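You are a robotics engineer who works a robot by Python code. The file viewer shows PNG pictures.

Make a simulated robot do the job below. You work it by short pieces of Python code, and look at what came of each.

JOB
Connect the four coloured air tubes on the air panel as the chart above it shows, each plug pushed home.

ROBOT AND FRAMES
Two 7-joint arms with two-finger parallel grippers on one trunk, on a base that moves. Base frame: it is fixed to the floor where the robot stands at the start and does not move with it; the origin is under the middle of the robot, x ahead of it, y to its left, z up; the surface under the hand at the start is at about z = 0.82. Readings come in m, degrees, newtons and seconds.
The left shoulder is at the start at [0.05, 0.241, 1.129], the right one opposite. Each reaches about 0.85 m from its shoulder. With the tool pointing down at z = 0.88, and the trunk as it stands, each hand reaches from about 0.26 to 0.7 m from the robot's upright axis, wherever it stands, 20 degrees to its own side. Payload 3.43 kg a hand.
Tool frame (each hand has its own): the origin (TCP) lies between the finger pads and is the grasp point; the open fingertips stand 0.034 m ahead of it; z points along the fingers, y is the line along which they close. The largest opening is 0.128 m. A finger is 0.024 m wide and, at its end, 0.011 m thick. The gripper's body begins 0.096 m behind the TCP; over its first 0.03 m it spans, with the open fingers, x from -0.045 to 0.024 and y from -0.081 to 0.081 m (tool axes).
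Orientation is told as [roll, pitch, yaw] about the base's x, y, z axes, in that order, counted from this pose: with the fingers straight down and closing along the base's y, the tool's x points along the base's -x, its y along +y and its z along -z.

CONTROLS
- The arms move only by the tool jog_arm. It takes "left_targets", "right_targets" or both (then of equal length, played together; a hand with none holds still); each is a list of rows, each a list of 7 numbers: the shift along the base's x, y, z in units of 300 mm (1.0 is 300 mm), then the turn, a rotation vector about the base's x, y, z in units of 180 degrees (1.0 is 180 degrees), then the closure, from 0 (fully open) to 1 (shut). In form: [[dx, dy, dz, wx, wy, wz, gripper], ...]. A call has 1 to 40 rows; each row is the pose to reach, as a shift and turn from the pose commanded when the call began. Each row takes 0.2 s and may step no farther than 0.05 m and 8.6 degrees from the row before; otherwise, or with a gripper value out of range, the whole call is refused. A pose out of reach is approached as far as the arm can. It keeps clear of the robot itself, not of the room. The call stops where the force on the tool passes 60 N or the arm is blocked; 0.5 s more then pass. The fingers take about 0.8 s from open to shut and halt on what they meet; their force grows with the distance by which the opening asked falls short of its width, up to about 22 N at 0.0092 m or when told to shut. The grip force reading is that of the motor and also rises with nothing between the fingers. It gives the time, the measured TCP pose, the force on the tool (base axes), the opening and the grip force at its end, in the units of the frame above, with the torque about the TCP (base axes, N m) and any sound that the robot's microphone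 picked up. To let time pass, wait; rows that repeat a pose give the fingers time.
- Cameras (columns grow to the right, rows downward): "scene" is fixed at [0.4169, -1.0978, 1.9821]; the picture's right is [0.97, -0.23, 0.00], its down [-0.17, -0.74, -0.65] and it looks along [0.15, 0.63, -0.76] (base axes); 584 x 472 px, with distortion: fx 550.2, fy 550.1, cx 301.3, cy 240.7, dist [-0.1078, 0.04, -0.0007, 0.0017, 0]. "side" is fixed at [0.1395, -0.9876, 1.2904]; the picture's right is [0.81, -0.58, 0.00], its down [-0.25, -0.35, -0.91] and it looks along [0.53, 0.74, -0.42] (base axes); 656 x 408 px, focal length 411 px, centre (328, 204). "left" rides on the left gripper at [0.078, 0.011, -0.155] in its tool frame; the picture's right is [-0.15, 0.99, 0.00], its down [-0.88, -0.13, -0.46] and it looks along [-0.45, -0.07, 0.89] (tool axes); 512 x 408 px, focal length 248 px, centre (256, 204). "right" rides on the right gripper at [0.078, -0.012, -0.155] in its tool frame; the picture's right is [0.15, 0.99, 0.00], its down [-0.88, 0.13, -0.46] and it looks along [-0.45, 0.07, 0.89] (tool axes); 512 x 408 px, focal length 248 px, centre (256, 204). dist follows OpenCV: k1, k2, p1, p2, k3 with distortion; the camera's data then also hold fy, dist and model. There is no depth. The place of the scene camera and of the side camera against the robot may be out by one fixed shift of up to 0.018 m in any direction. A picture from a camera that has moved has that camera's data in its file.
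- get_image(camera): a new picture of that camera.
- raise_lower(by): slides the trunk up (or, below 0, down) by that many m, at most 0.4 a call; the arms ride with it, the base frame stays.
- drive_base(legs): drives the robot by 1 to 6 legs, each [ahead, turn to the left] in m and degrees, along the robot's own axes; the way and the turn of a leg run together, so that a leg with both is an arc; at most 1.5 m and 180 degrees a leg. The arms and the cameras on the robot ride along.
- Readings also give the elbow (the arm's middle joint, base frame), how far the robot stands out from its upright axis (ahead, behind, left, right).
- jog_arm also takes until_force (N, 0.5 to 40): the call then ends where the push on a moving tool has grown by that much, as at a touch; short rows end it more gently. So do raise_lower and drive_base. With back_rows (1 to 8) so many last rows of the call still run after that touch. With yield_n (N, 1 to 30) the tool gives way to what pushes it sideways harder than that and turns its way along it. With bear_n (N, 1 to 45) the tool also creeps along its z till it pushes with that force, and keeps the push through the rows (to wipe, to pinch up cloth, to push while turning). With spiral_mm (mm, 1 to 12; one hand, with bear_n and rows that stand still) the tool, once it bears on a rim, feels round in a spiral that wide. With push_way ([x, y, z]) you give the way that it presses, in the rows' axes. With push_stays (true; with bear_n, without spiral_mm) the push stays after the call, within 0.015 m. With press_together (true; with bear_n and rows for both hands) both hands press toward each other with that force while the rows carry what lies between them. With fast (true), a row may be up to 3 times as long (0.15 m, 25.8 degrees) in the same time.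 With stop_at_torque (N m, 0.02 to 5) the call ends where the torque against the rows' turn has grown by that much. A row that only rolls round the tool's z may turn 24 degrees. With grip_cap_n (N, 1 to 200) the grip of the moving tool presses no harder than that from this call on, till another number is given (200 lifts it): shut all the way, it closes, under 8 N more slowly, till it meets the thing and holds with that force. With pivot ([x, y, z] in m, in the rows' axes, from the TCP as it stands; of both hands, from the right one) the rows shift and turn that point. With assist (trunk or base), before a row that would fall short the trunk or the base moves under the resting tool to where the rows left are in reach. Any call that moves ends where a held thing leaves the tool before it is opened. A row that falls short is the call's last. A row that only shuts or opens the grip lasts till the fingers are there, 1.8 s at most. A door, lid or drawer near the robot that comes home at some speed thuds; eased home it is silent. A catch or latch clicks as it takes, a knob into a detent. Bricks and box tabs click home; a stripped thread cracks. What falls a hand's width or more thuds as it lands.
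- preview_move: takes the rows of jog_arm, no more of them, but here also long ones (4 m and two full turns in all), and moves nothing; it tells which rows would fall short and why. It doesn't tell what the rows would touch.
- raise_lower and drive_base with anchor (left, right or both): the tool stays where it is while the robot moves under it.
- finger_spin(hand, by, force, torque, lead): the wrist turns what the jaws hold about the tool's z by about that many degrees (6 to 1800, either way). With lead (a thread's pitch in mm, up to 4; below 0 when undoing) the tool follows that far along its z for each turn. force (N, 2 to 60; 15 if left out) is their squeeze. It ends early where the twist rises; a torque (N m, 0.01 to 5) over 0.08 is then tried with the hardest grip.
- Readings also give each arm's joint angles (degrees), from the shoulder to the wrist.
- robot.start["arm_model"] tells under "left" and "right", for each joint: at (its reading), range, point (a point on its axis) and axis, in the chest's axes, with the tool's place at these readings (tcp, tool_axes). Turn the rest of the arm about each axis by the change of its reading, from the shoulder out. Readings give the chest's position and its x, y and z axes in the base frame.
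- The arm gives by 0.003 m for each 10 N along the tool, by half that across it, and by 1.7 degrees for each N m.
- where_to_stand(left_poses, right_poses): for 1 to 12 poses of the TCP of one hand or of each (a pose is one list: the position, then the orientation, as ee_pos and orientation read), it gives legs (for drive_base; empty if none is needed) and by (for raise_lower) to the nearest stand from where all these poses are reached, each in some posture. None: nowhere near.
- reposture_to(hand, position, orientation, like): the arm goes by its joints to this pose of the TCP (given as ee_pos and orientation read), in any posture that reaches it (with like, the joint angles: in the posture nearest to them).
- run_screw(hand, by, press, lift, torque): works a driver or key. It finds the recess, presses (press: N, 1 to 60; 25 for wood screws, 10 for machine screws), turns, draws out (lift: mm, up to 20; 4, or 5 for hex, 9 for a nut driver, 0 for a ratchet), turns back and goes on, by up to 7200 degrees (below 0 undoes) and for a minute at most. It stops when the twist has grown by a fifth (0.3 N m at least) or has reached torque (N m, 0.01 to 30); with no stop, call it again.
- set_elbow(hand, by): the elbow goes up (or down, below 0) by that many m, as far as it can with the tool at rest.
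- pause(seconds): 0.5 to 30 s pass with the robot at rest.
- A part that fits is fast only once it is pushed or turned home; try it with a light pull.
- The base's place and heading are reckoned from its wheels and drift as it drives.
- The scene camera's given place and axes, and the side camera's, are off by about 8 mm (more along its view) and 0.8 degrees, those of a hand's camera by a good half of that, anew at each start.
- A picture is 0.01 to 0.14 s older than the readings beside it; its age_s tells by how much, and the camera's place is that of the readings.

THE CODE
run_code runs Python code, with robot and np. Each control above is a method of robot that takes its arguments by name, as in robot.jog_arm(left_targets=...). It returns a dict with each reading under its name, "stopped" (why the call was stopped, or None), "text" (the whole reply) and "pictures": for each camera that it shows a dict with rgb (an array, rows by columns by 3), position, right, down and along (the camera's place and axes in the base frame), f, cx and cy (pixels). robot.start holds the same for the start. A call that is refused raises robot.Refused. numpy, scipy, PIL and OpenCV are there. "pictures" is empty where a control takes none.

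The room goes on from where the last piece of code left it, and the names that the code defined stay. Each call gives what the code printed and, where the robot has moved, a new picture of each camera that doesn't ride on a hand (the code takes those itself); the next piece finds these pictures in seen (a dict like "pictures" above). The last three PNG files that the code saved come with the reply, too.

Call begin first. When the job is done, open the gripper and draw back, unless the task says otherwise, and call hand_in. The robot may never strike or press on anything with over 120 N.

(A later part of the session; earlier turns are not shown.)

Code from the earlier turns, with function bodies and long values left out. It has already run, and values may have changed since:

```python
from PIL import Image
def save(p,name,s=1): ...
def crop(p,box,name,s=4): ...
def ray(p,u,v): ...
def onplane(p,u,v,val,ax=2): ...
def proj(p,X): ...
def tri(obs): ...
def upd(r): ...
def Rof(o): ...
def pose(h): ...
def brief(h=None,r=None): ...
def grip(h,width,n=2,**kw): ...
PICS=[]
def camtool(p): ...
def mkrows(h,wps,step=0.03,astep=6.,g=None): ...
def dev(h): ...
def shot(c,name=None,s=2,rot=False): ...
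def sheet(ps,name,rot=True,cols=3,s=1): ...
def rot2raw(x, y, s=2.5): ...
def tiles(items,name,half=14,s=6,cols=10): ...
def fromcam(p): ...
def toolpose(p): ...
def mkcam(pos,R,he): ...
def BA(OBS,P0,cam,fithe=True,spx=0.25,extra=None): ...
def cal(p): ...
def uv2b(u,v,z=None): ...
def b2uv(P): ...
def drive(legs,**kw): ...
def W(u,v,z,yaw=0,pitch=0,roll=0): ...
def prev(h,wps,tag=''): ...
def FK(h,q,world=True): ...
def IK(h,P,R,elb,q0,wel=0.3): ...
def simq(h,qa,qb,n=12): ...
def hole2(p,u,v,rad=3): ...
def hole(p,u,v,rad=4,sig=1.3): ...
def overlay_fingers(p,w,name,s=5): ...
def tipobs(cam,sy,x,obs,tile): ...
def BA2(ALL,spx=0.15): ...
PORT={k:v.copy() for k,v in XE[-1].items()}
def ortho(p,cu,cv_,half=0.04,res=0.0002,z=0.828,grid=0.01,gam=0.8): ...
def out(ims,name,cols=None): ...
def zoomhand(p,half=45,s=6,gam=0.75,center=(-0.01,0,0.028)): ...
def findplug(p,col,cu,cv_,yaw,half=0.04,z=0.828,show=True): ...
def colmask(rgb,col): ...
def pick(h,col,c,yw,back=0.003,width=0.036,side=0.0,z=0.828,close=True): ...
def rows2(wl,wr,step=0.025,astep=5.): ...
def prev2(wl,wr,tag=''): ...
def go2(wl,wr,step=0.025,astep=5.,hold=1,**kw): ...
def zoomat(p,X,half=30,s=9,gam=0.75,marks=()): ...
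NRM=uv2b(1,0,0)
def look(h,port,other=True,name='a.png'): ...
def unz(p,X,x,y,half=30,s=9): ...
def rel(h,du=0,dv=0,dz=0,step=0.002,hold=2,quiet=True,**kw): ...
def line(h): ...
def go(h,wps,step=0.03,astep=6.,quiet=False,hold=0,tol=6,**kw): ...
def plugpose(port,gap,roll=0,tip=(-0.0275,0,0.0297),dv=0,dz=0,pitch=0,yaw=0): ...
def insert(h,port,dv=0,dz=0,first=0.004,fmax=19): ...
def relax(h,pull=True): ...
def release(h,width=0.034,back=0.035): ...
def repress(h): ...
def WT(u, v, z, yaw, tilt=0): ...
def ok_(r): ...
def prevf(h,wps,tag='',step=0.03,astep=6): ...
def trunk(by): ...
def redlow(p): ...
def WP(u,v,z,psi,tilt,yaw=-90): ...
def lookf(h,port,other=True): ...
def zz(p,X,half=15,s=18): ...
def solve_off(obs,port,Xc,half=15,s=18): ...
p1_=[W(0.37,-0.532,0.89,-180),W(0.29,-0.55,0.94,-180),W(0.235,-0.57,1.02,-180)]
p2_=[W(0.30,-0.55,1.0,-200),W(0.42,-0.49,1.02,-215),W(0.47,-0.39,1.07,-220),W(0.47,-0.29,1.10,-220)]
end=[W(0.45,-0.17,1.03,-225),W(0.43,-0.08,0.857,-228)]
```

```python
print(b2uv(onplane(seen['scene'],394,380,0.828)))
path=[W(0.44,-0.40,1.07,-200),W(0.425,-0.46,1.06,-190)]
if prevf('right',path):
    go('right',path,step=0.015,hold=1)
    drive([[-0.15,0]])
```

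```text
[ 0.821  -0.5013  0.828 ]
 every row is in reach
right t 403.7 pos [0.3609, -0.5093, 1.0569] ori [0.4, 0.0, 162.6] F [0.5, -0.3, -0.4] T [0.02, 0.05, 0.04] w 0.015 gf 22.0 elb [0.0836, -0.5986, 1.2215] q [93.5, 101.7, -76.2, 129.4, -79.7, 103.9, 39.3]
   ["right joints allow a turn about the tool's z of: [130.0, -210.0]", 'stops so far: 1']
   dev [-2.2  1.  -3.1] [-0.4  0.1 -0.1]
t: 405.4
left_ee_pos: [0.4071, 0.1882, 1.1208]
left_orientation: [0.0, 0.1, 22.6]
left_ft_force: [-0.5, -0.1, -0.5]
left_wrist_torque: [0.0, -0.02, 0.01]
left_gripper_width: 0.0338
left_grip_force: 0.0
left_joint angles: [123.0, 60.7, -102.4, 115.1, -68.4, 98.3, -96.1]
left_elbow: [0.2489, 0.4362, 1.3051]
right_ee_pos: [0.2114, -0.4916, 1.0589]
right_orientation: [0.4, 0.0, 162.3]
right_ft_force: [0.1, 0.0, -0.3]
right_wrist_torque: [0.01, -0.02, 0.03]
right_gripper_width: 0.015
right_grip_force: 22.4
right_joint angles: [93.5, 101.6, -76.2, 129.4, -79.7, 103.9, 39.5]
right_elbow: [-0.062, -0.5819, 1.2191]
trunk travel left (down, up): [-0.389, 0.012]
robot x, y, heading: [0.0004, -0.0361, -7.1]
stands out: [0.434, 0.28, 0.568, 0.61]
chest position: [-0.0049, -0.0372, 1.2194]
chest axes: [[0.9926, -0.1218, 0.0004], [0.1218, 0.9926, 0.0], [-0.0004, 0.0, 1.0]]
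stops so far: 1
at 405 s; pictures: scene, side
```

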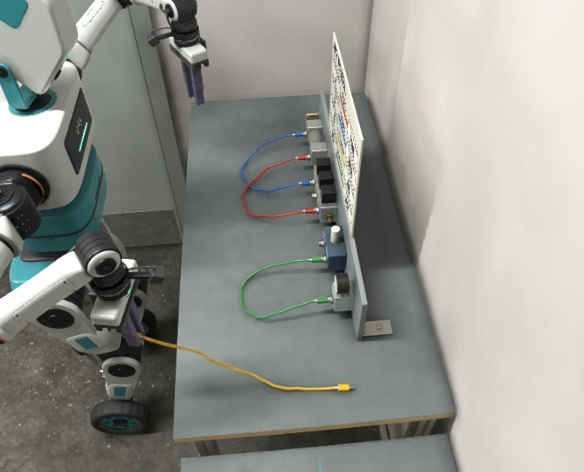

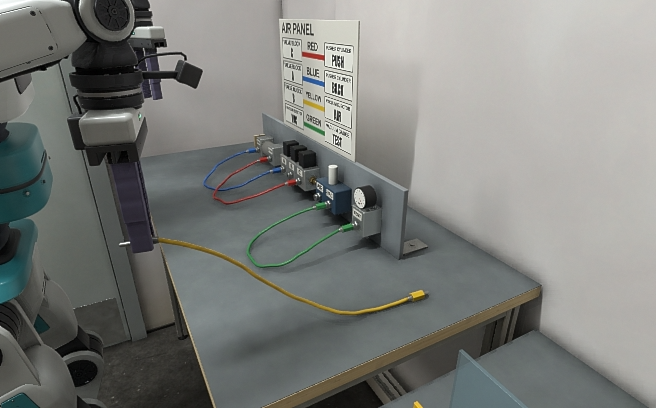

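```python
print(b2uv(onplane(seen['scene'],344,387,0.828)))
path=[W(0.295,-0.36,1.06,-200),W(0.31,-0.22,1.09,-218),W(0.36,-0.13,1.03,-230),W(0.405,-0.075,0.93,-238)]
if prevf('right',path+[W(0.415,-0.06,0.857,-240)]):
    go('right',path,step=0.014,hold=1)
    pr=shot('right','b.png',2,True)
```

```text
[ 0.705  -0.5059  0.828 ]
 every row is in reach
right t 413.1 pos [0.3942, -0.126, 0.93] ori [0.0, -0.1, 115.0] F [0.7, -0.1, -0.2] T [-0.01, 0.02, -0.03] w 0.015 gf 22.4 elb [0.2916, -0.4112, 1.1859] q [83.5, 21.4, -92.6, 102.9, -97.0, 86.4, 140.0]
   ["right joints allow a turn about the tool's z of: [30.0, -310.0]", 'stops so far: 1']
   dev [ 2.  -0.1  0. ] [0.1 0.  0.3]
at 413 s; pictures: scene, side, b.png
```

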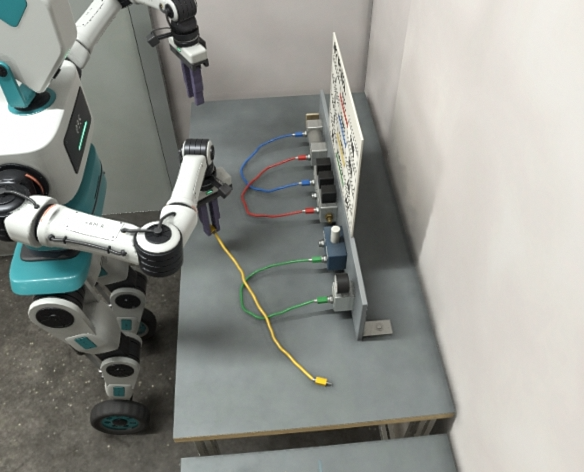

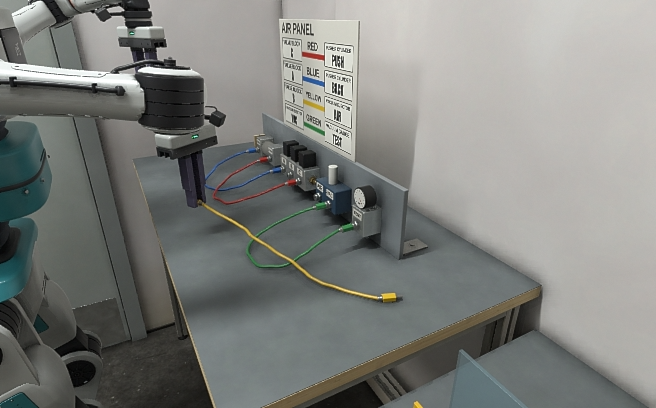

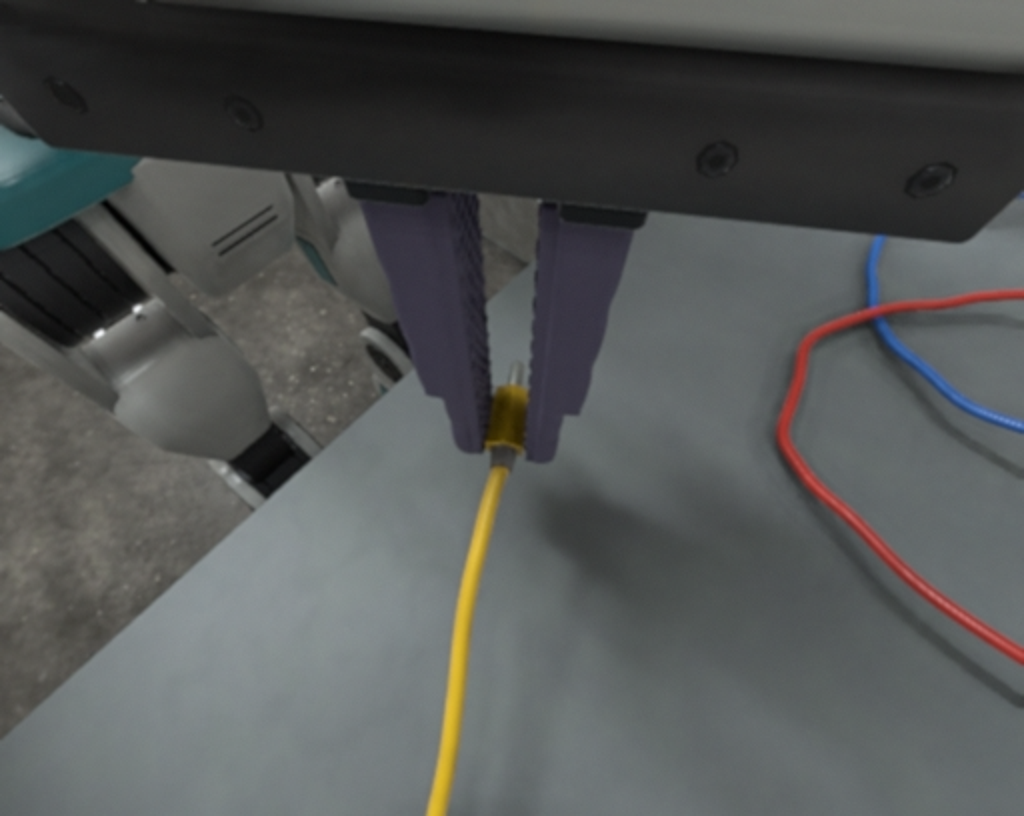

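```python
go('right',[W(0.42,-0.055,0.88,-240),W(0.425,-0.05,0.8565,-240)],step=0.008,hold=1)
grip('right',0.034,n=1)
go('right',[W(0.425,-0.05,0.90,-240),W(0.42,-0.10,0.98,-225)],step=0.015,quiet=True)
path=[W(0.43,-0.25,1.0,-140),W(0.43,-0.42,1.0,-60)]
if prevf('right',path):
    go('right',path,hold=1)
    drive([[0.147,0]])
```

```text
right t 416.3 pos [0.4161, -0.1048, 0.8553] ori [-0.2, 0.1, 112.9] F [-0.3, 0.2, 0.2] T [0.0, 0.0, -0.04] w 0.015 gf 21.9 elb [0.3005, -0.3775, 1.1463] q [76.7, 14.7, -96.8, 91.0, -103.5, 80.2, 138.4]
   ["right joints allow a turn about the tool's z of: [30.0, -310.0]", 'stops so far: 1']
   dev [ 0.9 -1.2 -1.2] [-0.  -0.2  0.2]
right t 417.1 pos [0.4161, -0.1048, 0.8553] ori [-0.2, 0.1, 112.9] F [0.1, 0.5, 0.4] T [0.02, 0.01, -0.02] w 0.0338 gf 0.2 elb [0.3005, -0.3775, 1.1463] q [76.7, 14.7, -96.8, 91.0, -103.5, 80.2, 138.4]
   ["right joints allow a turn about the tool's z of: [30.0, -310.0]", 'stops so far: 1']
 every row is in reach
right t 425.8 pos [0.3744, -0.4725, 0.9996] ori [0.2, 0.2, -67.1] F [0.4, -0.2, -0.3] T [-0.01, -0.03, 0.01] w 0.0338 gf 0.0 elb [0.092, -0.5823, 1.2195] q [88.4, 72.1, -85.0, 104.2, -89.4, 93.3, -87.8]
   ["right joints allow a turn about the tool's z of: [260.0, -80.0]", 'stops so far: 1']
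   dev [ 1.3 -1.3 -0.4] [ 0.3 -0.1  0.2]
t: 427.5
left_ee_pos: [0.5546, 0.167, 1.1199]
left_orientation: [0.1, 0.1, 22.5]
left_ft_force: [0.0, -0.4, 0.4]
left_wrist_torque: [0.02, 0.0, 0.01]
left_gripper_width: 0.0338
left_grip_force: 0.1
left_joint angles: [122.6, 60.8, -102.2, 115.3, -68.7, 98.2, -96.0]
left_elbow: [0.3955, 0.4171, 1.3052]
right_ee_pos: [0.5203, -0.4922, 0.9996]
right_orientation: [0.2, 0.2, -67.3]
right_ft_force: [0.3, -0.1, 0.1]
right_wrist_torque: [-0.01, -0.01, -0.02]
right_gripper_width: 0.0338
right_grip_force: 0.1
right_joint angles: [88.4, 72.1, -85.0, 104.2, -89.5, 93.3, -87.6]
right_elbow: [0.2406, -0.6031, 1.2181]
trunk travel left (down, up): [-0.391, 0.01]
robot x, y, heading: [0.1421, -0.0566, -7.2]
stands out: [0.498, 0.28, 0.568, 0.592]
chest position: [0.1427, -0.0564, 1.2198]
chest axes: [[0.9924, -0.1229, -0.0006], [0.1229, 0.9924, 0.0], [0.0006, -0.0001, 1.0]]
stops so far: 1
at 427 s; pictures: scene, side
```

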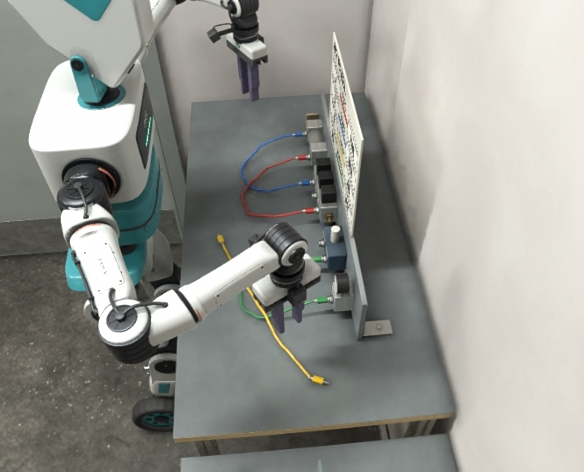

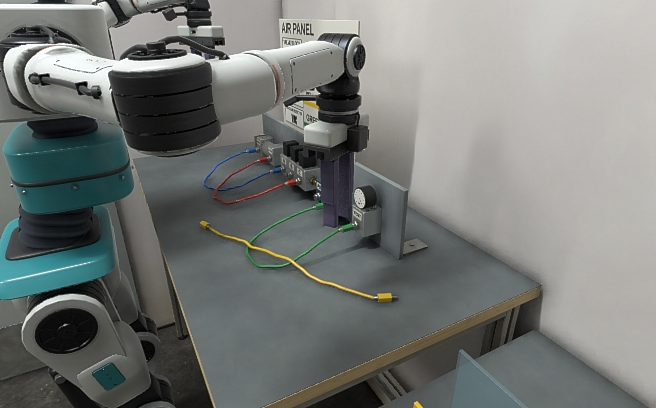

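```python
path=[W(0.62,-0.48,0.95,-30)]
if prevf('right',path): go('right',path,hold=1)
path=[W(0.48,0.08,1.03,80),W(0.435,-0.06,0.95,118)]
if prevf('left',path): go('left',path,hold=1)
pl=shot('left');pr=shot('right'); sheet([pl,pr],'b.png',cols=2,s=1.5)
c1,y1,i1=findplug(pl,'yellow',0.423,-0.047,120); c2,y2,i2=findplug(pr,'yellow',0.64,-0.49,-25)
out([i1,i2],'a.png')
```

```text
every row is in reach
right t 429.8 pos [0.5548, -0.5549, 0.9512] ori [0.3, 0.1, -37.6] F [-0.6, 0.9, 0.4] T [-0.02, 0.01, 0.01] w 0.0338 gf 0.1 elb [0.2576, -0.5979, 1.203] q [83.0, 69.0, -86.5, 88.1, -92.4, 86.7, -130.5]
   ["right joints allow a turn about the tool's z of: [300.0, -40.0]", 'stops so far: 1']
   dev [ 0.8 -0.   1.2] [ 0.3 -0.1 -0.3]
 every row is in reach
left t 433.6 pos [0.4263, -0.1146, 0.9503] ori [-0.3, -0.1, 110.9] F [-1.0, -0.5, 0.1] T [0.0, -0.01, 0.02] w 0.0338 gf 0.0 elb [0.5151, 0.1413, 1.3151] q [109.3, 3.3, -111.5, 115.6, -80.0, 64.3, 44.3]
   ["left joints allow a turn about the tool's z of: [210.0, -140.0]", 'stops so far: 1']
   dev [2.4 0.2 0.3] [ 0.2 -0.2  0.2]
yellow centre [ 0.419  -0.0514] yaw 108.0 size [15.9229 26.5047]
yellow centre [ 0.6395 -0.492 ] yaw -23.2 size [16.4746 27.4042]
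at 434 s; pictures: scene, side, b.png, a.png
```

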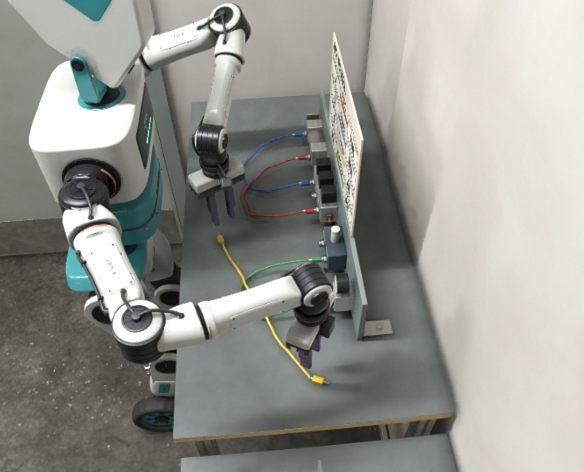

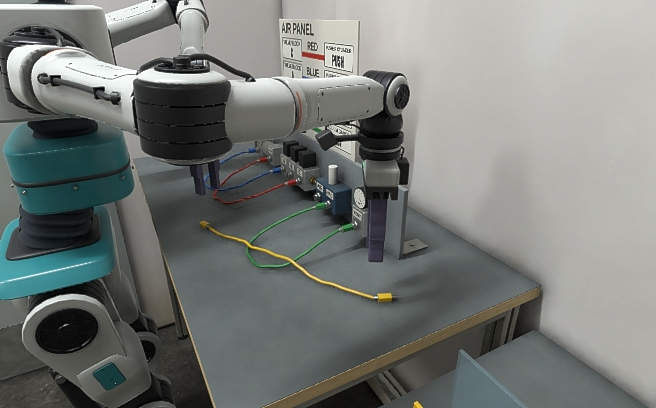

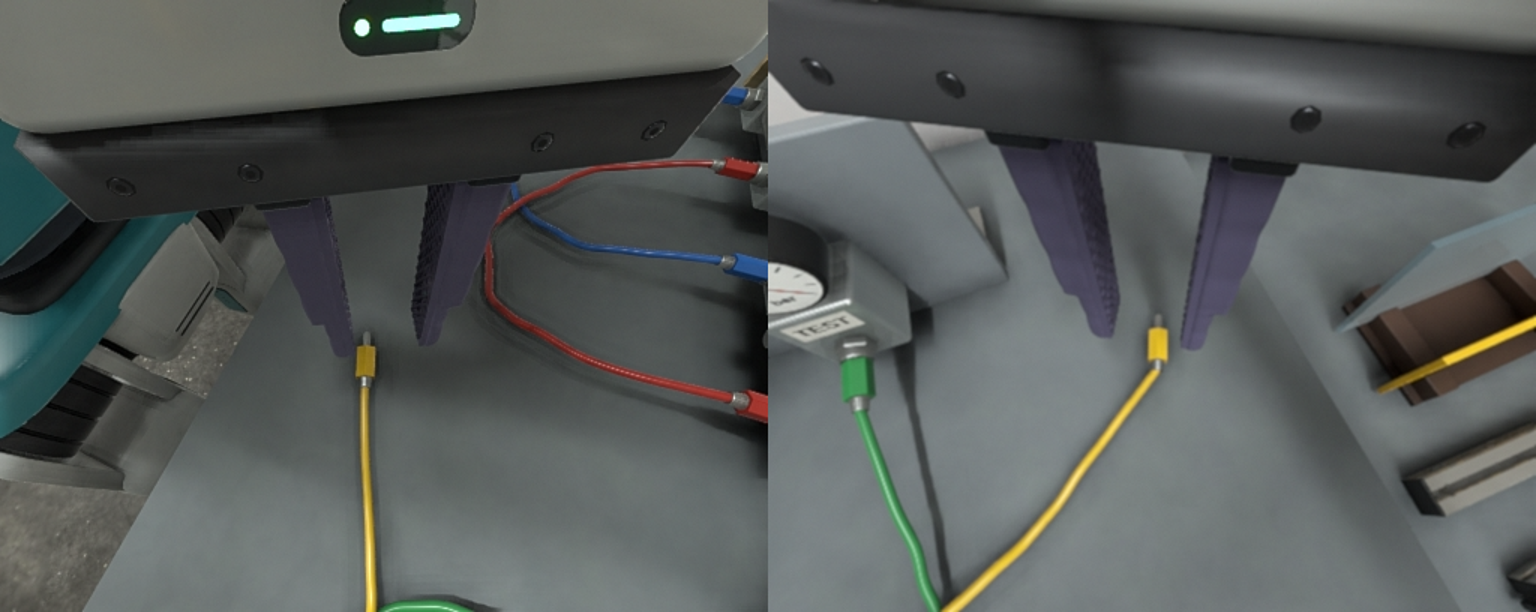

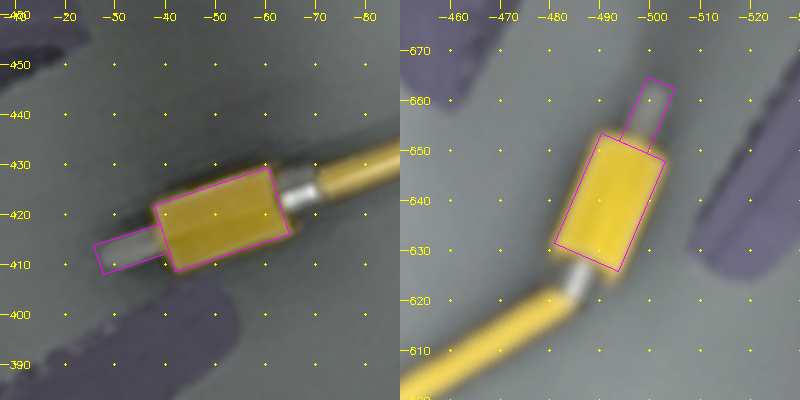

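```python
okL=prevf('left',[W(c1[0],c1[1],0.895,y1),W(c1[0],c1[1],0.856,y1)]); okR=prevf('right',[W(c2[0],c2[1],0.895,y2),W(c2[0],c2[1],0.856,y2)])
if okL and okR:
    ql=pick('left','yellow',c1,y1,width=0.034); A_=np.array(Image.open('a.png'))
    pr=shot('right'); c2,y2,i2=findplug(pr,'yellow',c2[0],c2[1],y2)
    qr=pick('right','yellow',c2,y2,width=0.034)
    out([A_,np.array(Image.open('a.png'))],'a.png',cols=1)
    print(toolpose(ql)[0],toolpose(qr)[0])
```

```text
every row is in reach
 every row is in reach
yellow centre [ 0.4197 -0.0522] yaw 108.5 size [14.6673 26.2192]
off [ 2.4166  0.0884 -0.2414]
left t 435.8 pos [0.4097, -0.1092, 0.8567] ori [0.0, 0.1, 101.6] F [-0.9, -0.2, -0.3] T [-0.01, -0.01, 0.03] w 0.0338 gf 0.0 elb [0.5228, 0.1137, 1.2588] q [99.7, -1.8, -122.6, 114.3, -94.7, 56.1, 43.3]
   ["left joints allow a turn about the tool's z of: [210.0, -130.0]", 'stops so far: 1']
   dev [ 0.8 -0.7  0.4] [-0.1 -0.   0.4]
left t 436.6 pos [0.4097, -0.1091, 0.8566] ori [0.0, 0.1, 101.6] F [0.6, -0.6, -0.2] T [0.02, 0.01, -0.01] w 0.0143 gf 22.2 elb [0.5228, 0.1137, 1.2588] q [99.7, -1.8, -122.6, 114.3, -94.7, 56.1, 43.3]
   ["left joints allow a turn about the tool's z of: [210.0, -130.0]", 'stops so far: 1']
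yellow centre [ 0.6395 -0.4921] yaw -22.9 size [16.4766 27.4461]
yellow centre [ 0.6388 -0.4925] yaw -23.1 size [15.7539 27.3592]
off [-1.9595  0.2198  1.6134]
right t 439.0 pos [0.5682, -0.5673, 0.8557] ori [-0.2, -0.1, -30.5] F [-0.3, -0.9, -0.8] T [-0.02, 0.02, -0.03] w 0.0338 gf 0.0 elb [0.2796, -0.5841, 1.176] q [73.1, 63.1, -89.1, 77.3, -94.7, 74.7, -141.7]
   ["right joints allow a turn about the tool's z of: [310.0, -30.0]", 'stops so far: 1']
   dev [-1.   0.8  0.5] [-0.2  0.  -0.1]
right t 439.7 pos [0.5681, -0.5673, 0.8557] ori [-0.1, 0.0, -30.5] F [-0.1, 0.2, 0.2] T [0.0, 0.0, -0.01] w 0.0145 gf 22.6 elb [0.2772, -0.5854, 1.1725] q [73.0, 63.2, -88.9, 77.2, -94.4, 74.6, -142.1]
   ["right joints allow a turn about the tool's z of: [310.0, -30.0]", 'stops so far: 1']
[ 0.4096 -0.1087  0.8565] [ 0.5683 -0.5675  0.8558]
at 440 s; pictures: scene, side, a.png
```

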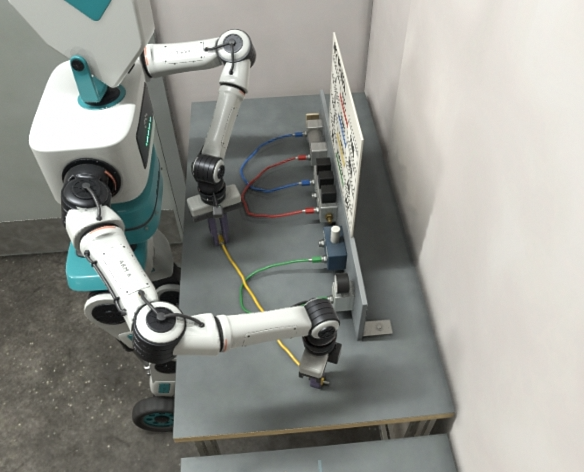

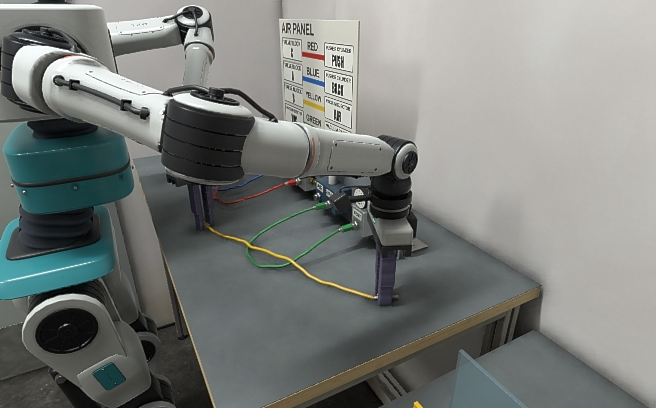

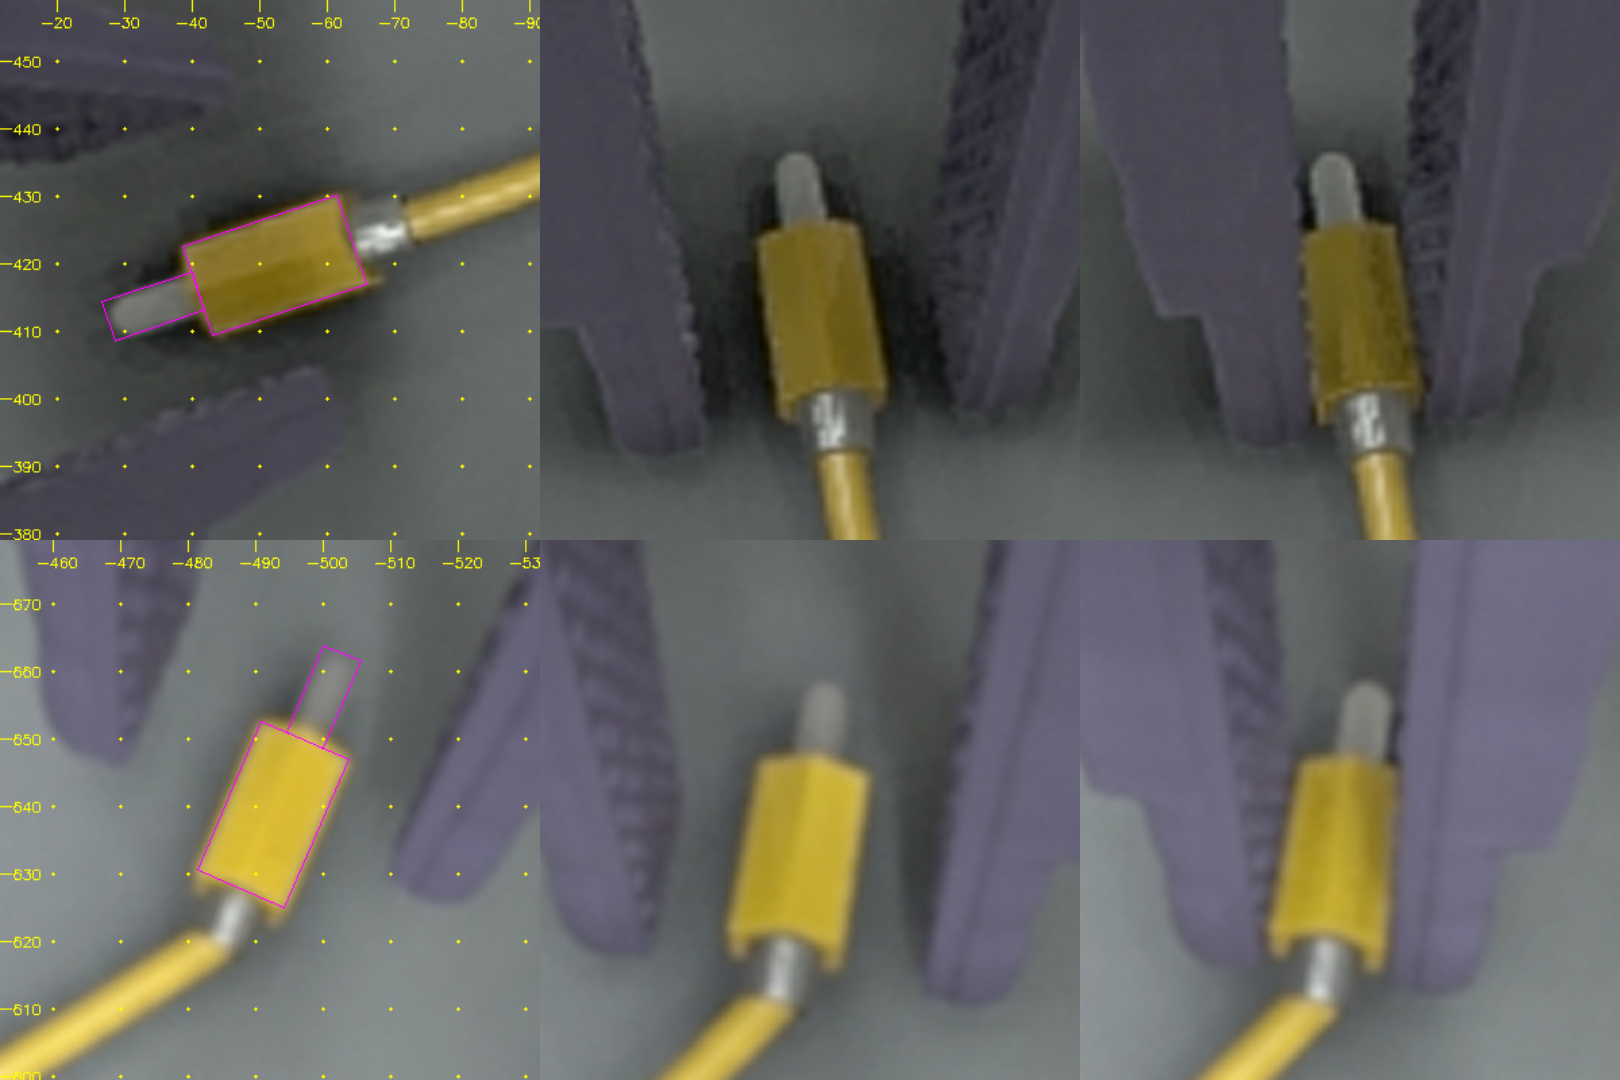

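```python
wl=[W(0.425,-0.06,0.90,108),W(0.45,-0.05,1.0,95),W(0.53,0.01,1.07,50),W(0.59,0.05,1.08,10)]
wr=[W(0.63,-0.48,0.90,-35),W(0.615,-0.44,1.0,-45),W(0.60,-0.31,1.07,-35),W(0.60,-0.19,1.08,-8)]
if prev2(wl,wr):
    go2(wl,wr,step=0.02,astep=5)
    trunk(-0.095)
    pl2=shot('left');pr2=shot('right'); sheet([pl2,pr2],'b.png',cols=2,s=1.5)
    cand={}
    for p in (pl2,pr2):
        for k in ('B','AIR'):
            u,v=proj(cal(p),PORT[k]); h=hole(p,u,v,3)
            if h and h[2]<-4: cand[(p['id'],k)]=h[:2]; print(p['id'],k,np.round(np.array(h[:2])-[u,v],1),round(h[2],1))
    tiles([(PICS[i],*uv,f'{i}{k}') for (i,k),uv in cand.items()],'a.png',cols=4)
```

```text
every row is in reach
left t 445.8 pos [0.5925, -0.026, 1.0811] ori [-0.1, 0.0, 2.7] F [0.1, 0.5, 0.2] T [0.02, -0.01, 0.0] w 0.0143 gf 21.6 elb [0.5096, 0.2625, 1.3063] q [108.7, 26.3, -96.0, 97.2, -73.1, 90.3, -100.1]
right t 445.8 pos [0.5695, -0.264, 1.0815] ori [-0.1, -0.2, -15.3] F [-0.1, 0.1, 0.5] T [0.0, 0.01, 0.0] w 0.0145 gf 21.9 elb [0.3991, -0.502, 1.2502] q [96.3, 36.8, -80.3, 100.6, -82.5, 102.3, -106.7]
   ["left joints allow a turn about the tool's z of: [70.0, -300.0]", "right joints allow a turn about the tool's z of: [280.0, -60.0]", 'stops so far: 1']
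   dev left [ 0.9 -0.6  1.1] [-0.1 -0.  -0. ]
   dev right [-1.5  0.7  1.5] [-0.1 -0.2 -0. ]
left dev [0.329  0.1734 2.1   ]
right dev [-0.2944  0.9987  1.6   ]
None [0.1419, -0.0549, 1.1233] [-0.296, 0.105]
113 B [-4.7 -1. ] -9.1
113 AIR [-3.2 -1.3] -10.6
114 B [-2.6 -0.9] -11.5
at 448 s; pictures: scene, side, b.png, a.png
```

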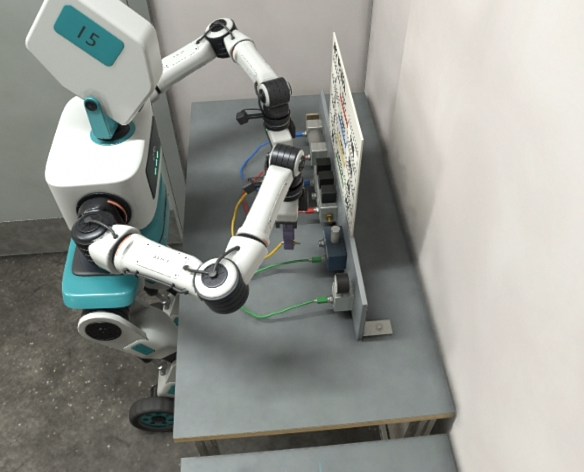

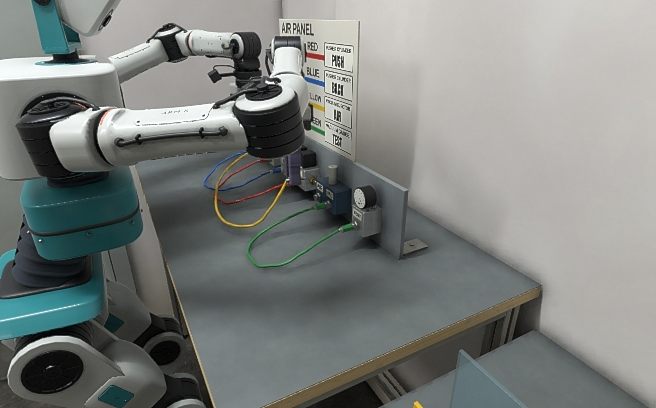

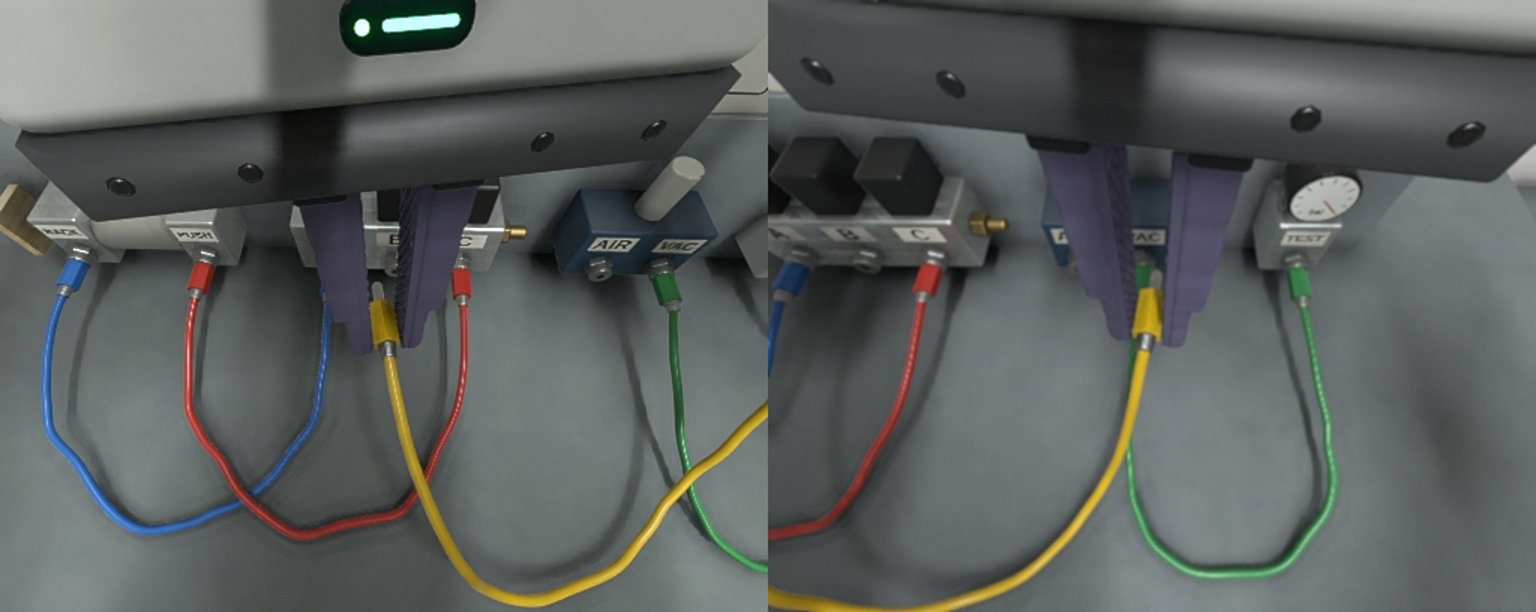

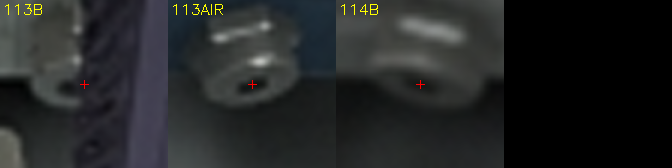

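```python
ds=[]
for (i,k) in [(113,'AIR'),(114,'B')]:
    X=onplane(cal(PICS[i]),*cand[(i,k)],0.875); ds.append(X-PORT[k]); print(k,b2uv(X-PORT[k])*1e3)
d=np.mean(ds,0)
for k in PORT: PORT[k]=PORT[k]+d
vB=b2uv(PORT['B'])[1]
go2([W(0.625,vB,0.945,0)],[W(0.61,-0.185,0.955,5)],step=0.015)
tipL=(-0.027,0,0.0293)
path=[plugpose('B',0.02,0,dz=0.012,tip=tipL),plugpose('B',0.012,0,tip=tipL),plugpose('B',0.006,0,tip=tipL)]
if prevf('left',path+[plugpose('B',-0.024,0)]):
    go('left',path,step=0.012,hold=1)
    pl=look('left','B',name='b.png'); pr=PICS[-1]
    Xc=PORT['B']-NRM*0.005; out([zz(pl,Xc),zz(pr,Xc)],'a.png')
```

```text
AIR [-1.9467 -3.5774  0.0825]
B [-1.2505 -3.6616  0.0402]
left t 448.9 pos [0.6248, -0.037, 0.9461] ori [0.0, -0.2, -7.0] F [-0.2, -0.2, 0.2] T [0.0, -0.03, 0.03] w 0.0143 gf 22.3 elb [0.5189, 0.2414, 1.1905] q [103.4, 22.8, -97.8, 89.8, -77.8, 87.5, -114.1]
right t 448.9 pos [0.5795, -0.2592, 0.9558] ori [-0.2, 0.0, -2.3] F [-0.4, -0.8, -0.5] T [0.01, 0.03, 0.02] w 0.0145 gf 21.8 elb [0.4053, -0.4974, 1.1443] q [93.4, 35.5, -82.2, 99.2, -85.7, 99.4, -120.4]
   ["left joints allow a turn about the tool's z of: [50.0, -310.0]", "right joints allow a turn about the tool's z of: [290.0, -50.0]", 'stops so far: 1']
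   dev left [-0.5  0.3  1.1] [-0.  -0.2  0.3]
   dev right [-2.   1.8  0.8] [-0.2  0.   0. ]
 every row is in reach
left t 450.3 pos [0.6475, -0.0398, 0.905] ori [0.0, -0.1, -7.0] F [0.6, -0.8, -0.4] T [0.01, 0.04, -0.01] w 0.0143 gf 22.1 elb [0.5269, 0.2329, 1.171] q [99.0, 21.0, -99.7, 84.7, -81.1, 84.4, -117.4]
   ["left joints allow a turn about the tool's z of: [50.0, -310.0]", 'stops so far: 1']
   dev [-0.4  0.3  0.7] [-0.  -0.1  0.4]
tool [0.6476 0.042  0.9049] cmd [0.6477 0.0426 0.9043] port [0.6807 0.0425 0.875 ]
at 450 s; pictures: scene, side, b.png, a.png
```

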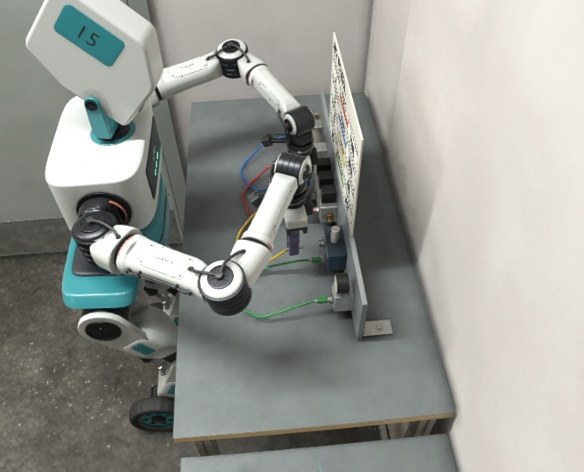

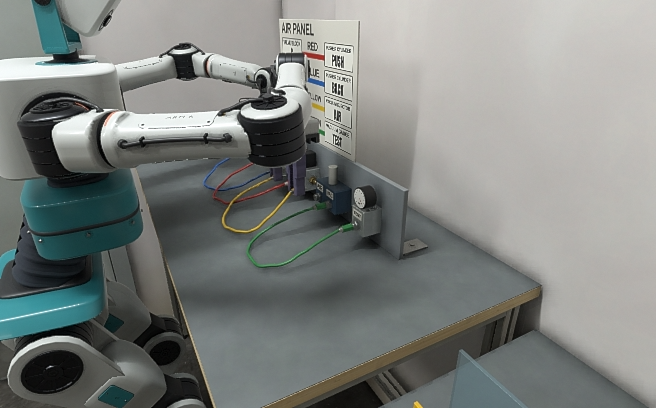

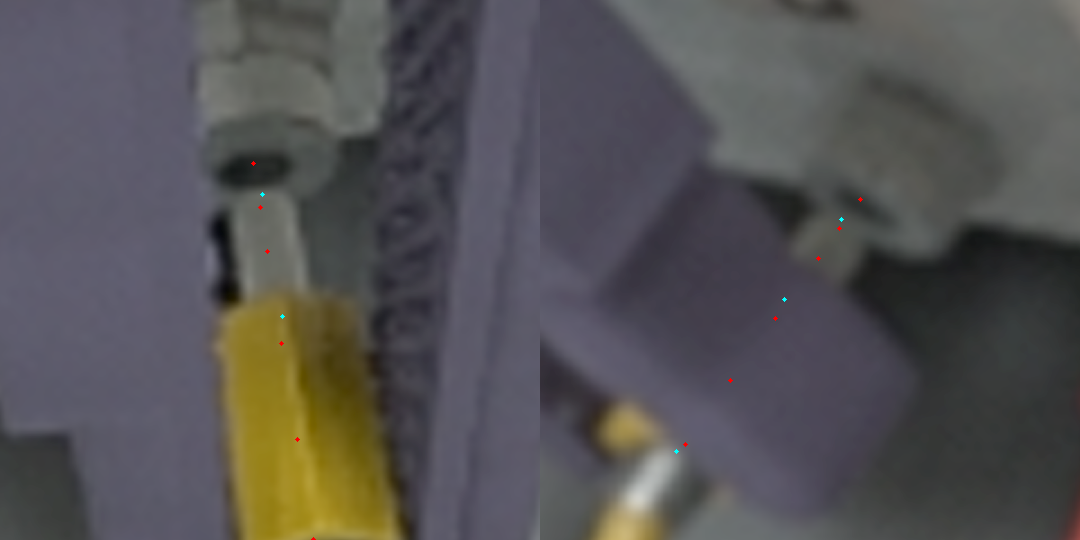

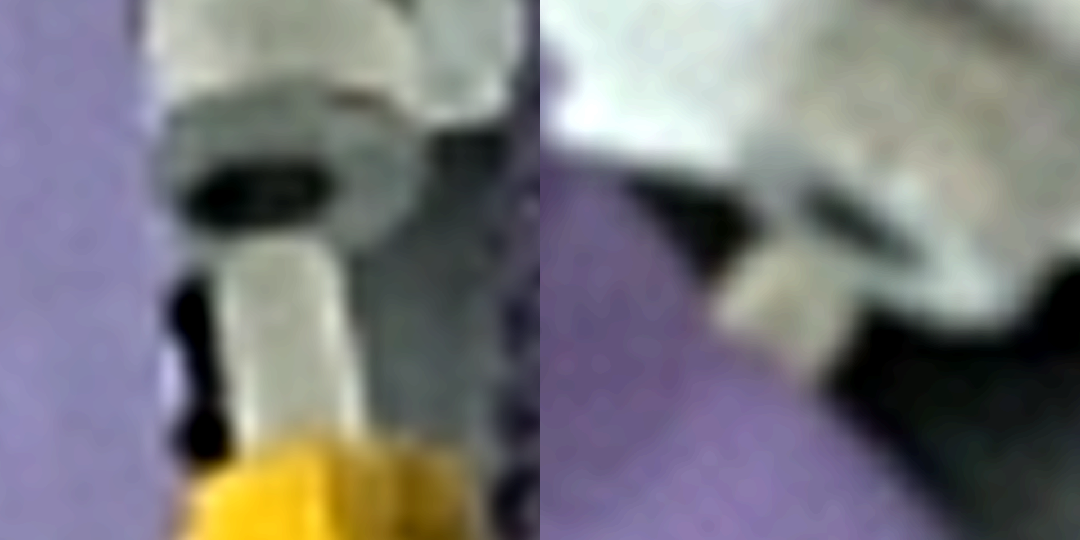

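```python
e=solve_off([(pl,(260,197),(292,360)),(pr,(856-540,226),(785-540,312))],'B',Xc); print(e)
e=np.clip(e,-1.5,1.5)*0.7e-3
ok=insert('left','B',-e[0],-e[1],first=0.003)
p=look('left','B',other=False,name='b.png')
if ok:
    relax('left'); repress('left'); release('left',0.03)
    go('left',[W(0.62,0.10,0.965,-5)],hold=1,quiet=True)
    tipR=(-0.0275,0,0.029)
    vA=b2uv(PORT['AIR'])[1]
    path=[W(0.625,vA,0.945,0),plugpose('AIR',0.015,0,dz=0.004,tip=tipR),plugpose('AIR',0.006,0,tip=tipR)]
    if prevf('right',path+[plugpose('AIR',-0.024,0)]):
        go('right',path,step=0.012,hold=1)
        pr=look('right','AIR',name='c.png'); pl=PICS[-1]
        Xc=PORT['AIR']-NRM*0.005; out([zz(pr,Xc),zz(pl,Xc)],'a.png')
```

```text
[[ 1.1518 -0.0725]
 [ 0.7234  0.7903]] [np.float64(-0.3270836860743249), np.float64(0.42567100078036635)]
[-0.2365  0.7551]
cmd [650.7  42.7 903.8] pos [650.4  43.4 905.1] F [0.1 0.3 0.4] T [0.01, 0.01, 0.02] w 0.0143 ['stops so far: 1']
cmd [652.7  42.7 903.8] pos [653.8  43.6 904.8] F [-0.6 -0.1 -0.7] T [0.01, 0.0, 0.01] w 0.0143 ['stops so far: 1']
cmd [654.7  42.7 903.8] pos [654.7  43.5 904.4] F [-1.1 -0.6 -2.9] T [0.0, 0.11, 0.02] w 0.0143 ['stops so far: 1']
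cmd [656.7  42.7 903.8] pos [655.1  43.4 903.8] F [-2.7  0.7 -0.6] T [0.04, 0.06, 0.02] w 0.0143 ['stops so far: 1']
cmd [658.7  42.7 903.8] pos [656.7  42.3 903.7] F [-5.3 -1.  -2.6] T [-0.01, 0.18, -0.02] w 0.0143 ['stops so far: 1']
cmd [660.7  42.7 903.8] pos [660.6  42.7 905.4] F [-4.2 -1.5 -2.5] T [-0.02, 0.14, -0.01] w 0.0143 ['stops so far: 1']
cmd [662.7  42.7 903.8] pos [660.3  42.7 906.3] F [-7.2  0.4 -2.7] T [0.03, 0.2, 0.05] w 0.0143 ['stops so far: 1']
cmd [664.7  42.7 903.8] pos [661.1  43.  904.5] F [-9.7  2.2 -0.4] T [0.1, 0.27, 0.03] w 0.0143 ['stops so far: 1']
cmd [666.7  42.7 903.8] pos [661.6  43.  904.6] F [-11.5   2.7   0.8] T [0.1, 0.27, 0.09] w 0.0143 ['stops so far: 1']
cmd [668.7  42.7 903.8] pos [665.5  42.4 904.4] F [-10.6   1.2  -0.3] T [0.11, 0.25, 0.04] w 0.0143 ['heard: snap', 'stops so far: 1']
cmd [670.7  42.7 903.8] pos [665.5  41.5 905.3] F [-11.6   2.2   0.5] T [0.12, 0.27, 0.02] w 0.0143 ['stops so far: 1']
cmd [672.7  42.7 903.8] pos [665.8  41.7 905.5] F [-16.3   0.9  -1.3] T [0.1, 0.33, 0.02] w 0.0143 ['stops so far: 1']
snapped True depth 0.012549718028268875
tool [0.6671 0.0423 0.9044] cmd [0.6727 0.0427 0.9038] port [0.6807 0.0425 0.875 ]
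cmd [665.9  42.7 903.8] pos [665.3  41.9 905.1] F [ 0.1 -0.7 -3.4] T [0.03, 0.08, -0.01] w 0.0143 ['stops so far: 1']
cmd [666.   42.7 903.8] pos [665.3  41.9 905.1] F [ 0.6 -0.1 -3.6] T [-0.01, 0.08, 0.01] w 0.0143 ['stops so far: 1']
cmd [663.3  42.7 903.8] pos [665.   41.8 904.9] F [ 6.5  0.5 -2.3] T [0.02, -0.1, 0.02] w 0.0143 ['stops so far: 1']
pull 6.485433259415599 moved -0.29756833277694295
cmd [666.   42.7 903.8] pos [665.2  41.8 905.1] F [-0.   2.4 -3.1] T [0.04, 0.0, 0.03] w 0.0143 ['stops so far: 1']
cmd [671.   42.7 903.8] pos [665.6  41.7 905.4] F [-9.8  2.9  0.6] T [0.12, 0.2, 0.05] w 0.0143 ['stops so far: 1']
cmd [667.2  42.7 903.8] pos [665.4  41.8 905.2] F [-4.2  1.7 -0.8] T [0.06, 0.13, 0.0] w 0.0143 ['stops so far: 1']
left t 465.9 pos [0.6653, -0.0433, 0.9053] ori [0.0, 0.4, -7.2] F [0.8, 0.2, 0.2] T [0.04, 0.02, 0.02] w 0.0298 gf 0.0 elb [0.5241, 0.2189, 1.1612] q [98.0, 18.8, -99.2, 78.4, -80.9, 85.3, -121.6]
   ["left joints allow a turn about the tool's z of: [50.0, -300.0]", 'stops so far: 1']
 every row is in reach
right t 471.4 pos [0.6235, -0.213, 0.9074] ori [0.0, -0.2, -7.3] F [0.4, 0.1, -0.2] T [0.0, 0.0, -0.04] w 0.0145 gf 21.9 elb [0.4374, -0.4504, 1.1212] q [89.0, 24.7, -85.5, 87.3, -91.2, 93.9, -117.3]
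   ["right joints allow a turn about the tool's z of: [290.0, -50.0]", 'stops so far: 1']
   dev [-1.6 -0.3  3.4] [-0.  -0.2  0.1]
tool [ 0.6445 -0.1314  0.9067] cmd [ 0.6471 -0.1316  0.904 ] port [ 0.6806 -0.1316  0.875 ]
at 471 s; pictures: scene, side, b.png, c.png, a.png
```

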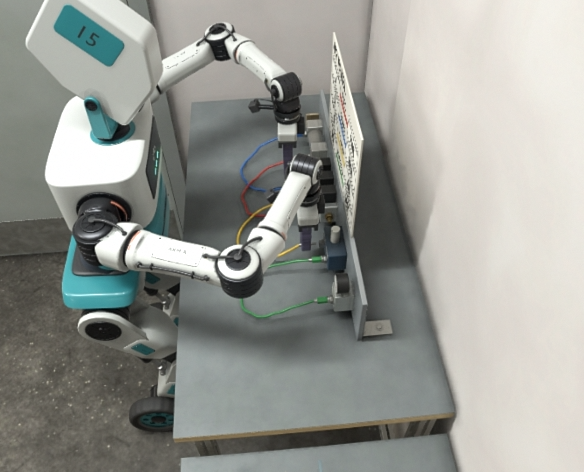

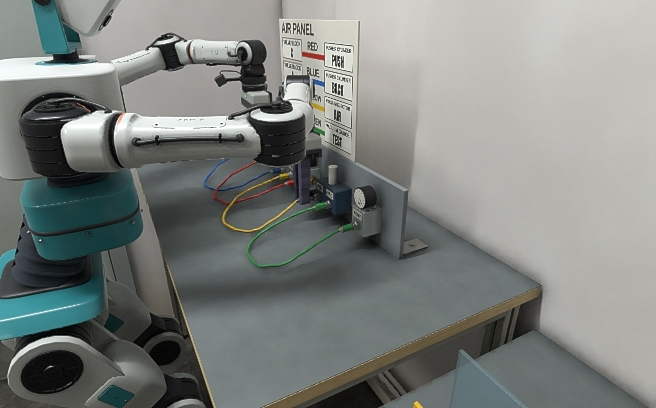

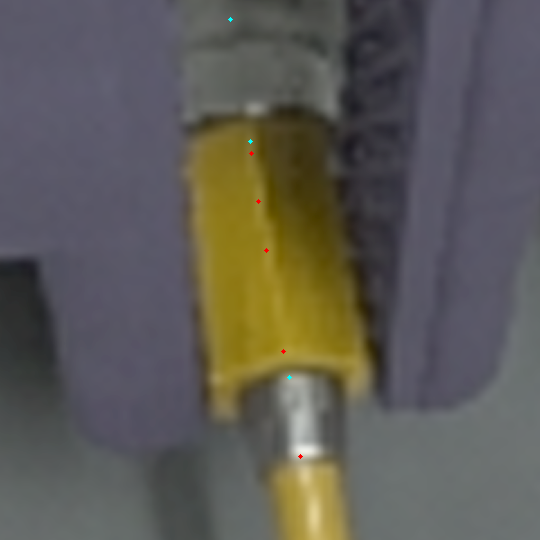

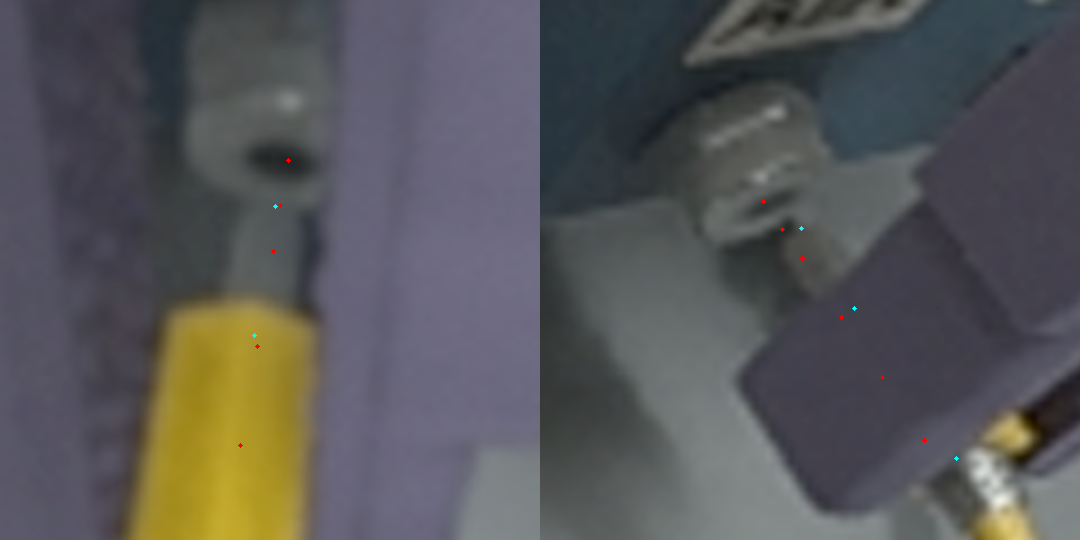

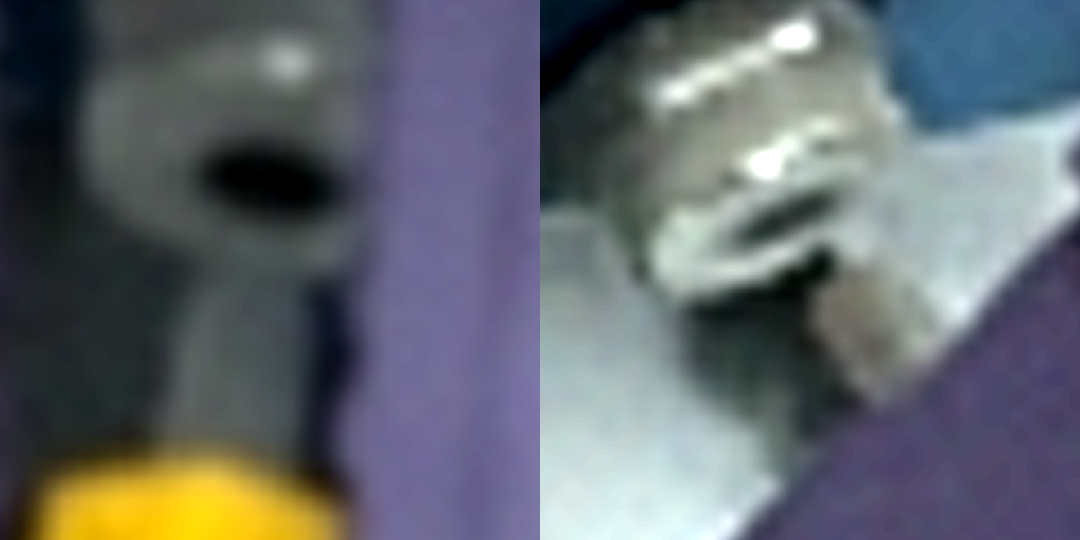

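```python
e=solve_off([(pr,(272,180),(236,370)),(pl,(783-540,219),(882-540,325))],'AIR',Xc); print(e)
rel('right',0.003,-np.clip(e[0],-1,1)*0.6e-3,-0.0019,tol=20); line('right')
pr=shot('right'); pl=shot('left'); out([zz(pr,Xc),zz(pl,Xc)],'a.png'); print(b2uv(toolpose(pr)[0]))
```

```text
[[ 1.2055  0.0864]
 [ 0.686  -0.6899]] [np.float64(0.2292553042076415), np.float64(-1.2779735038477908)]
[0.0536 1.9058]
cmd [ 650.1 -131.6  902.1] pos [ 648.3 -130.3  903.4] F [ 0.  -0.2  0.7] T [0.0, 0.01, 0.01] w 0.0145 ['stops so far: 1']
[ 0.6484 -0.1305  0.9036]
at 472 s; pictures: scene, side, a.png
```

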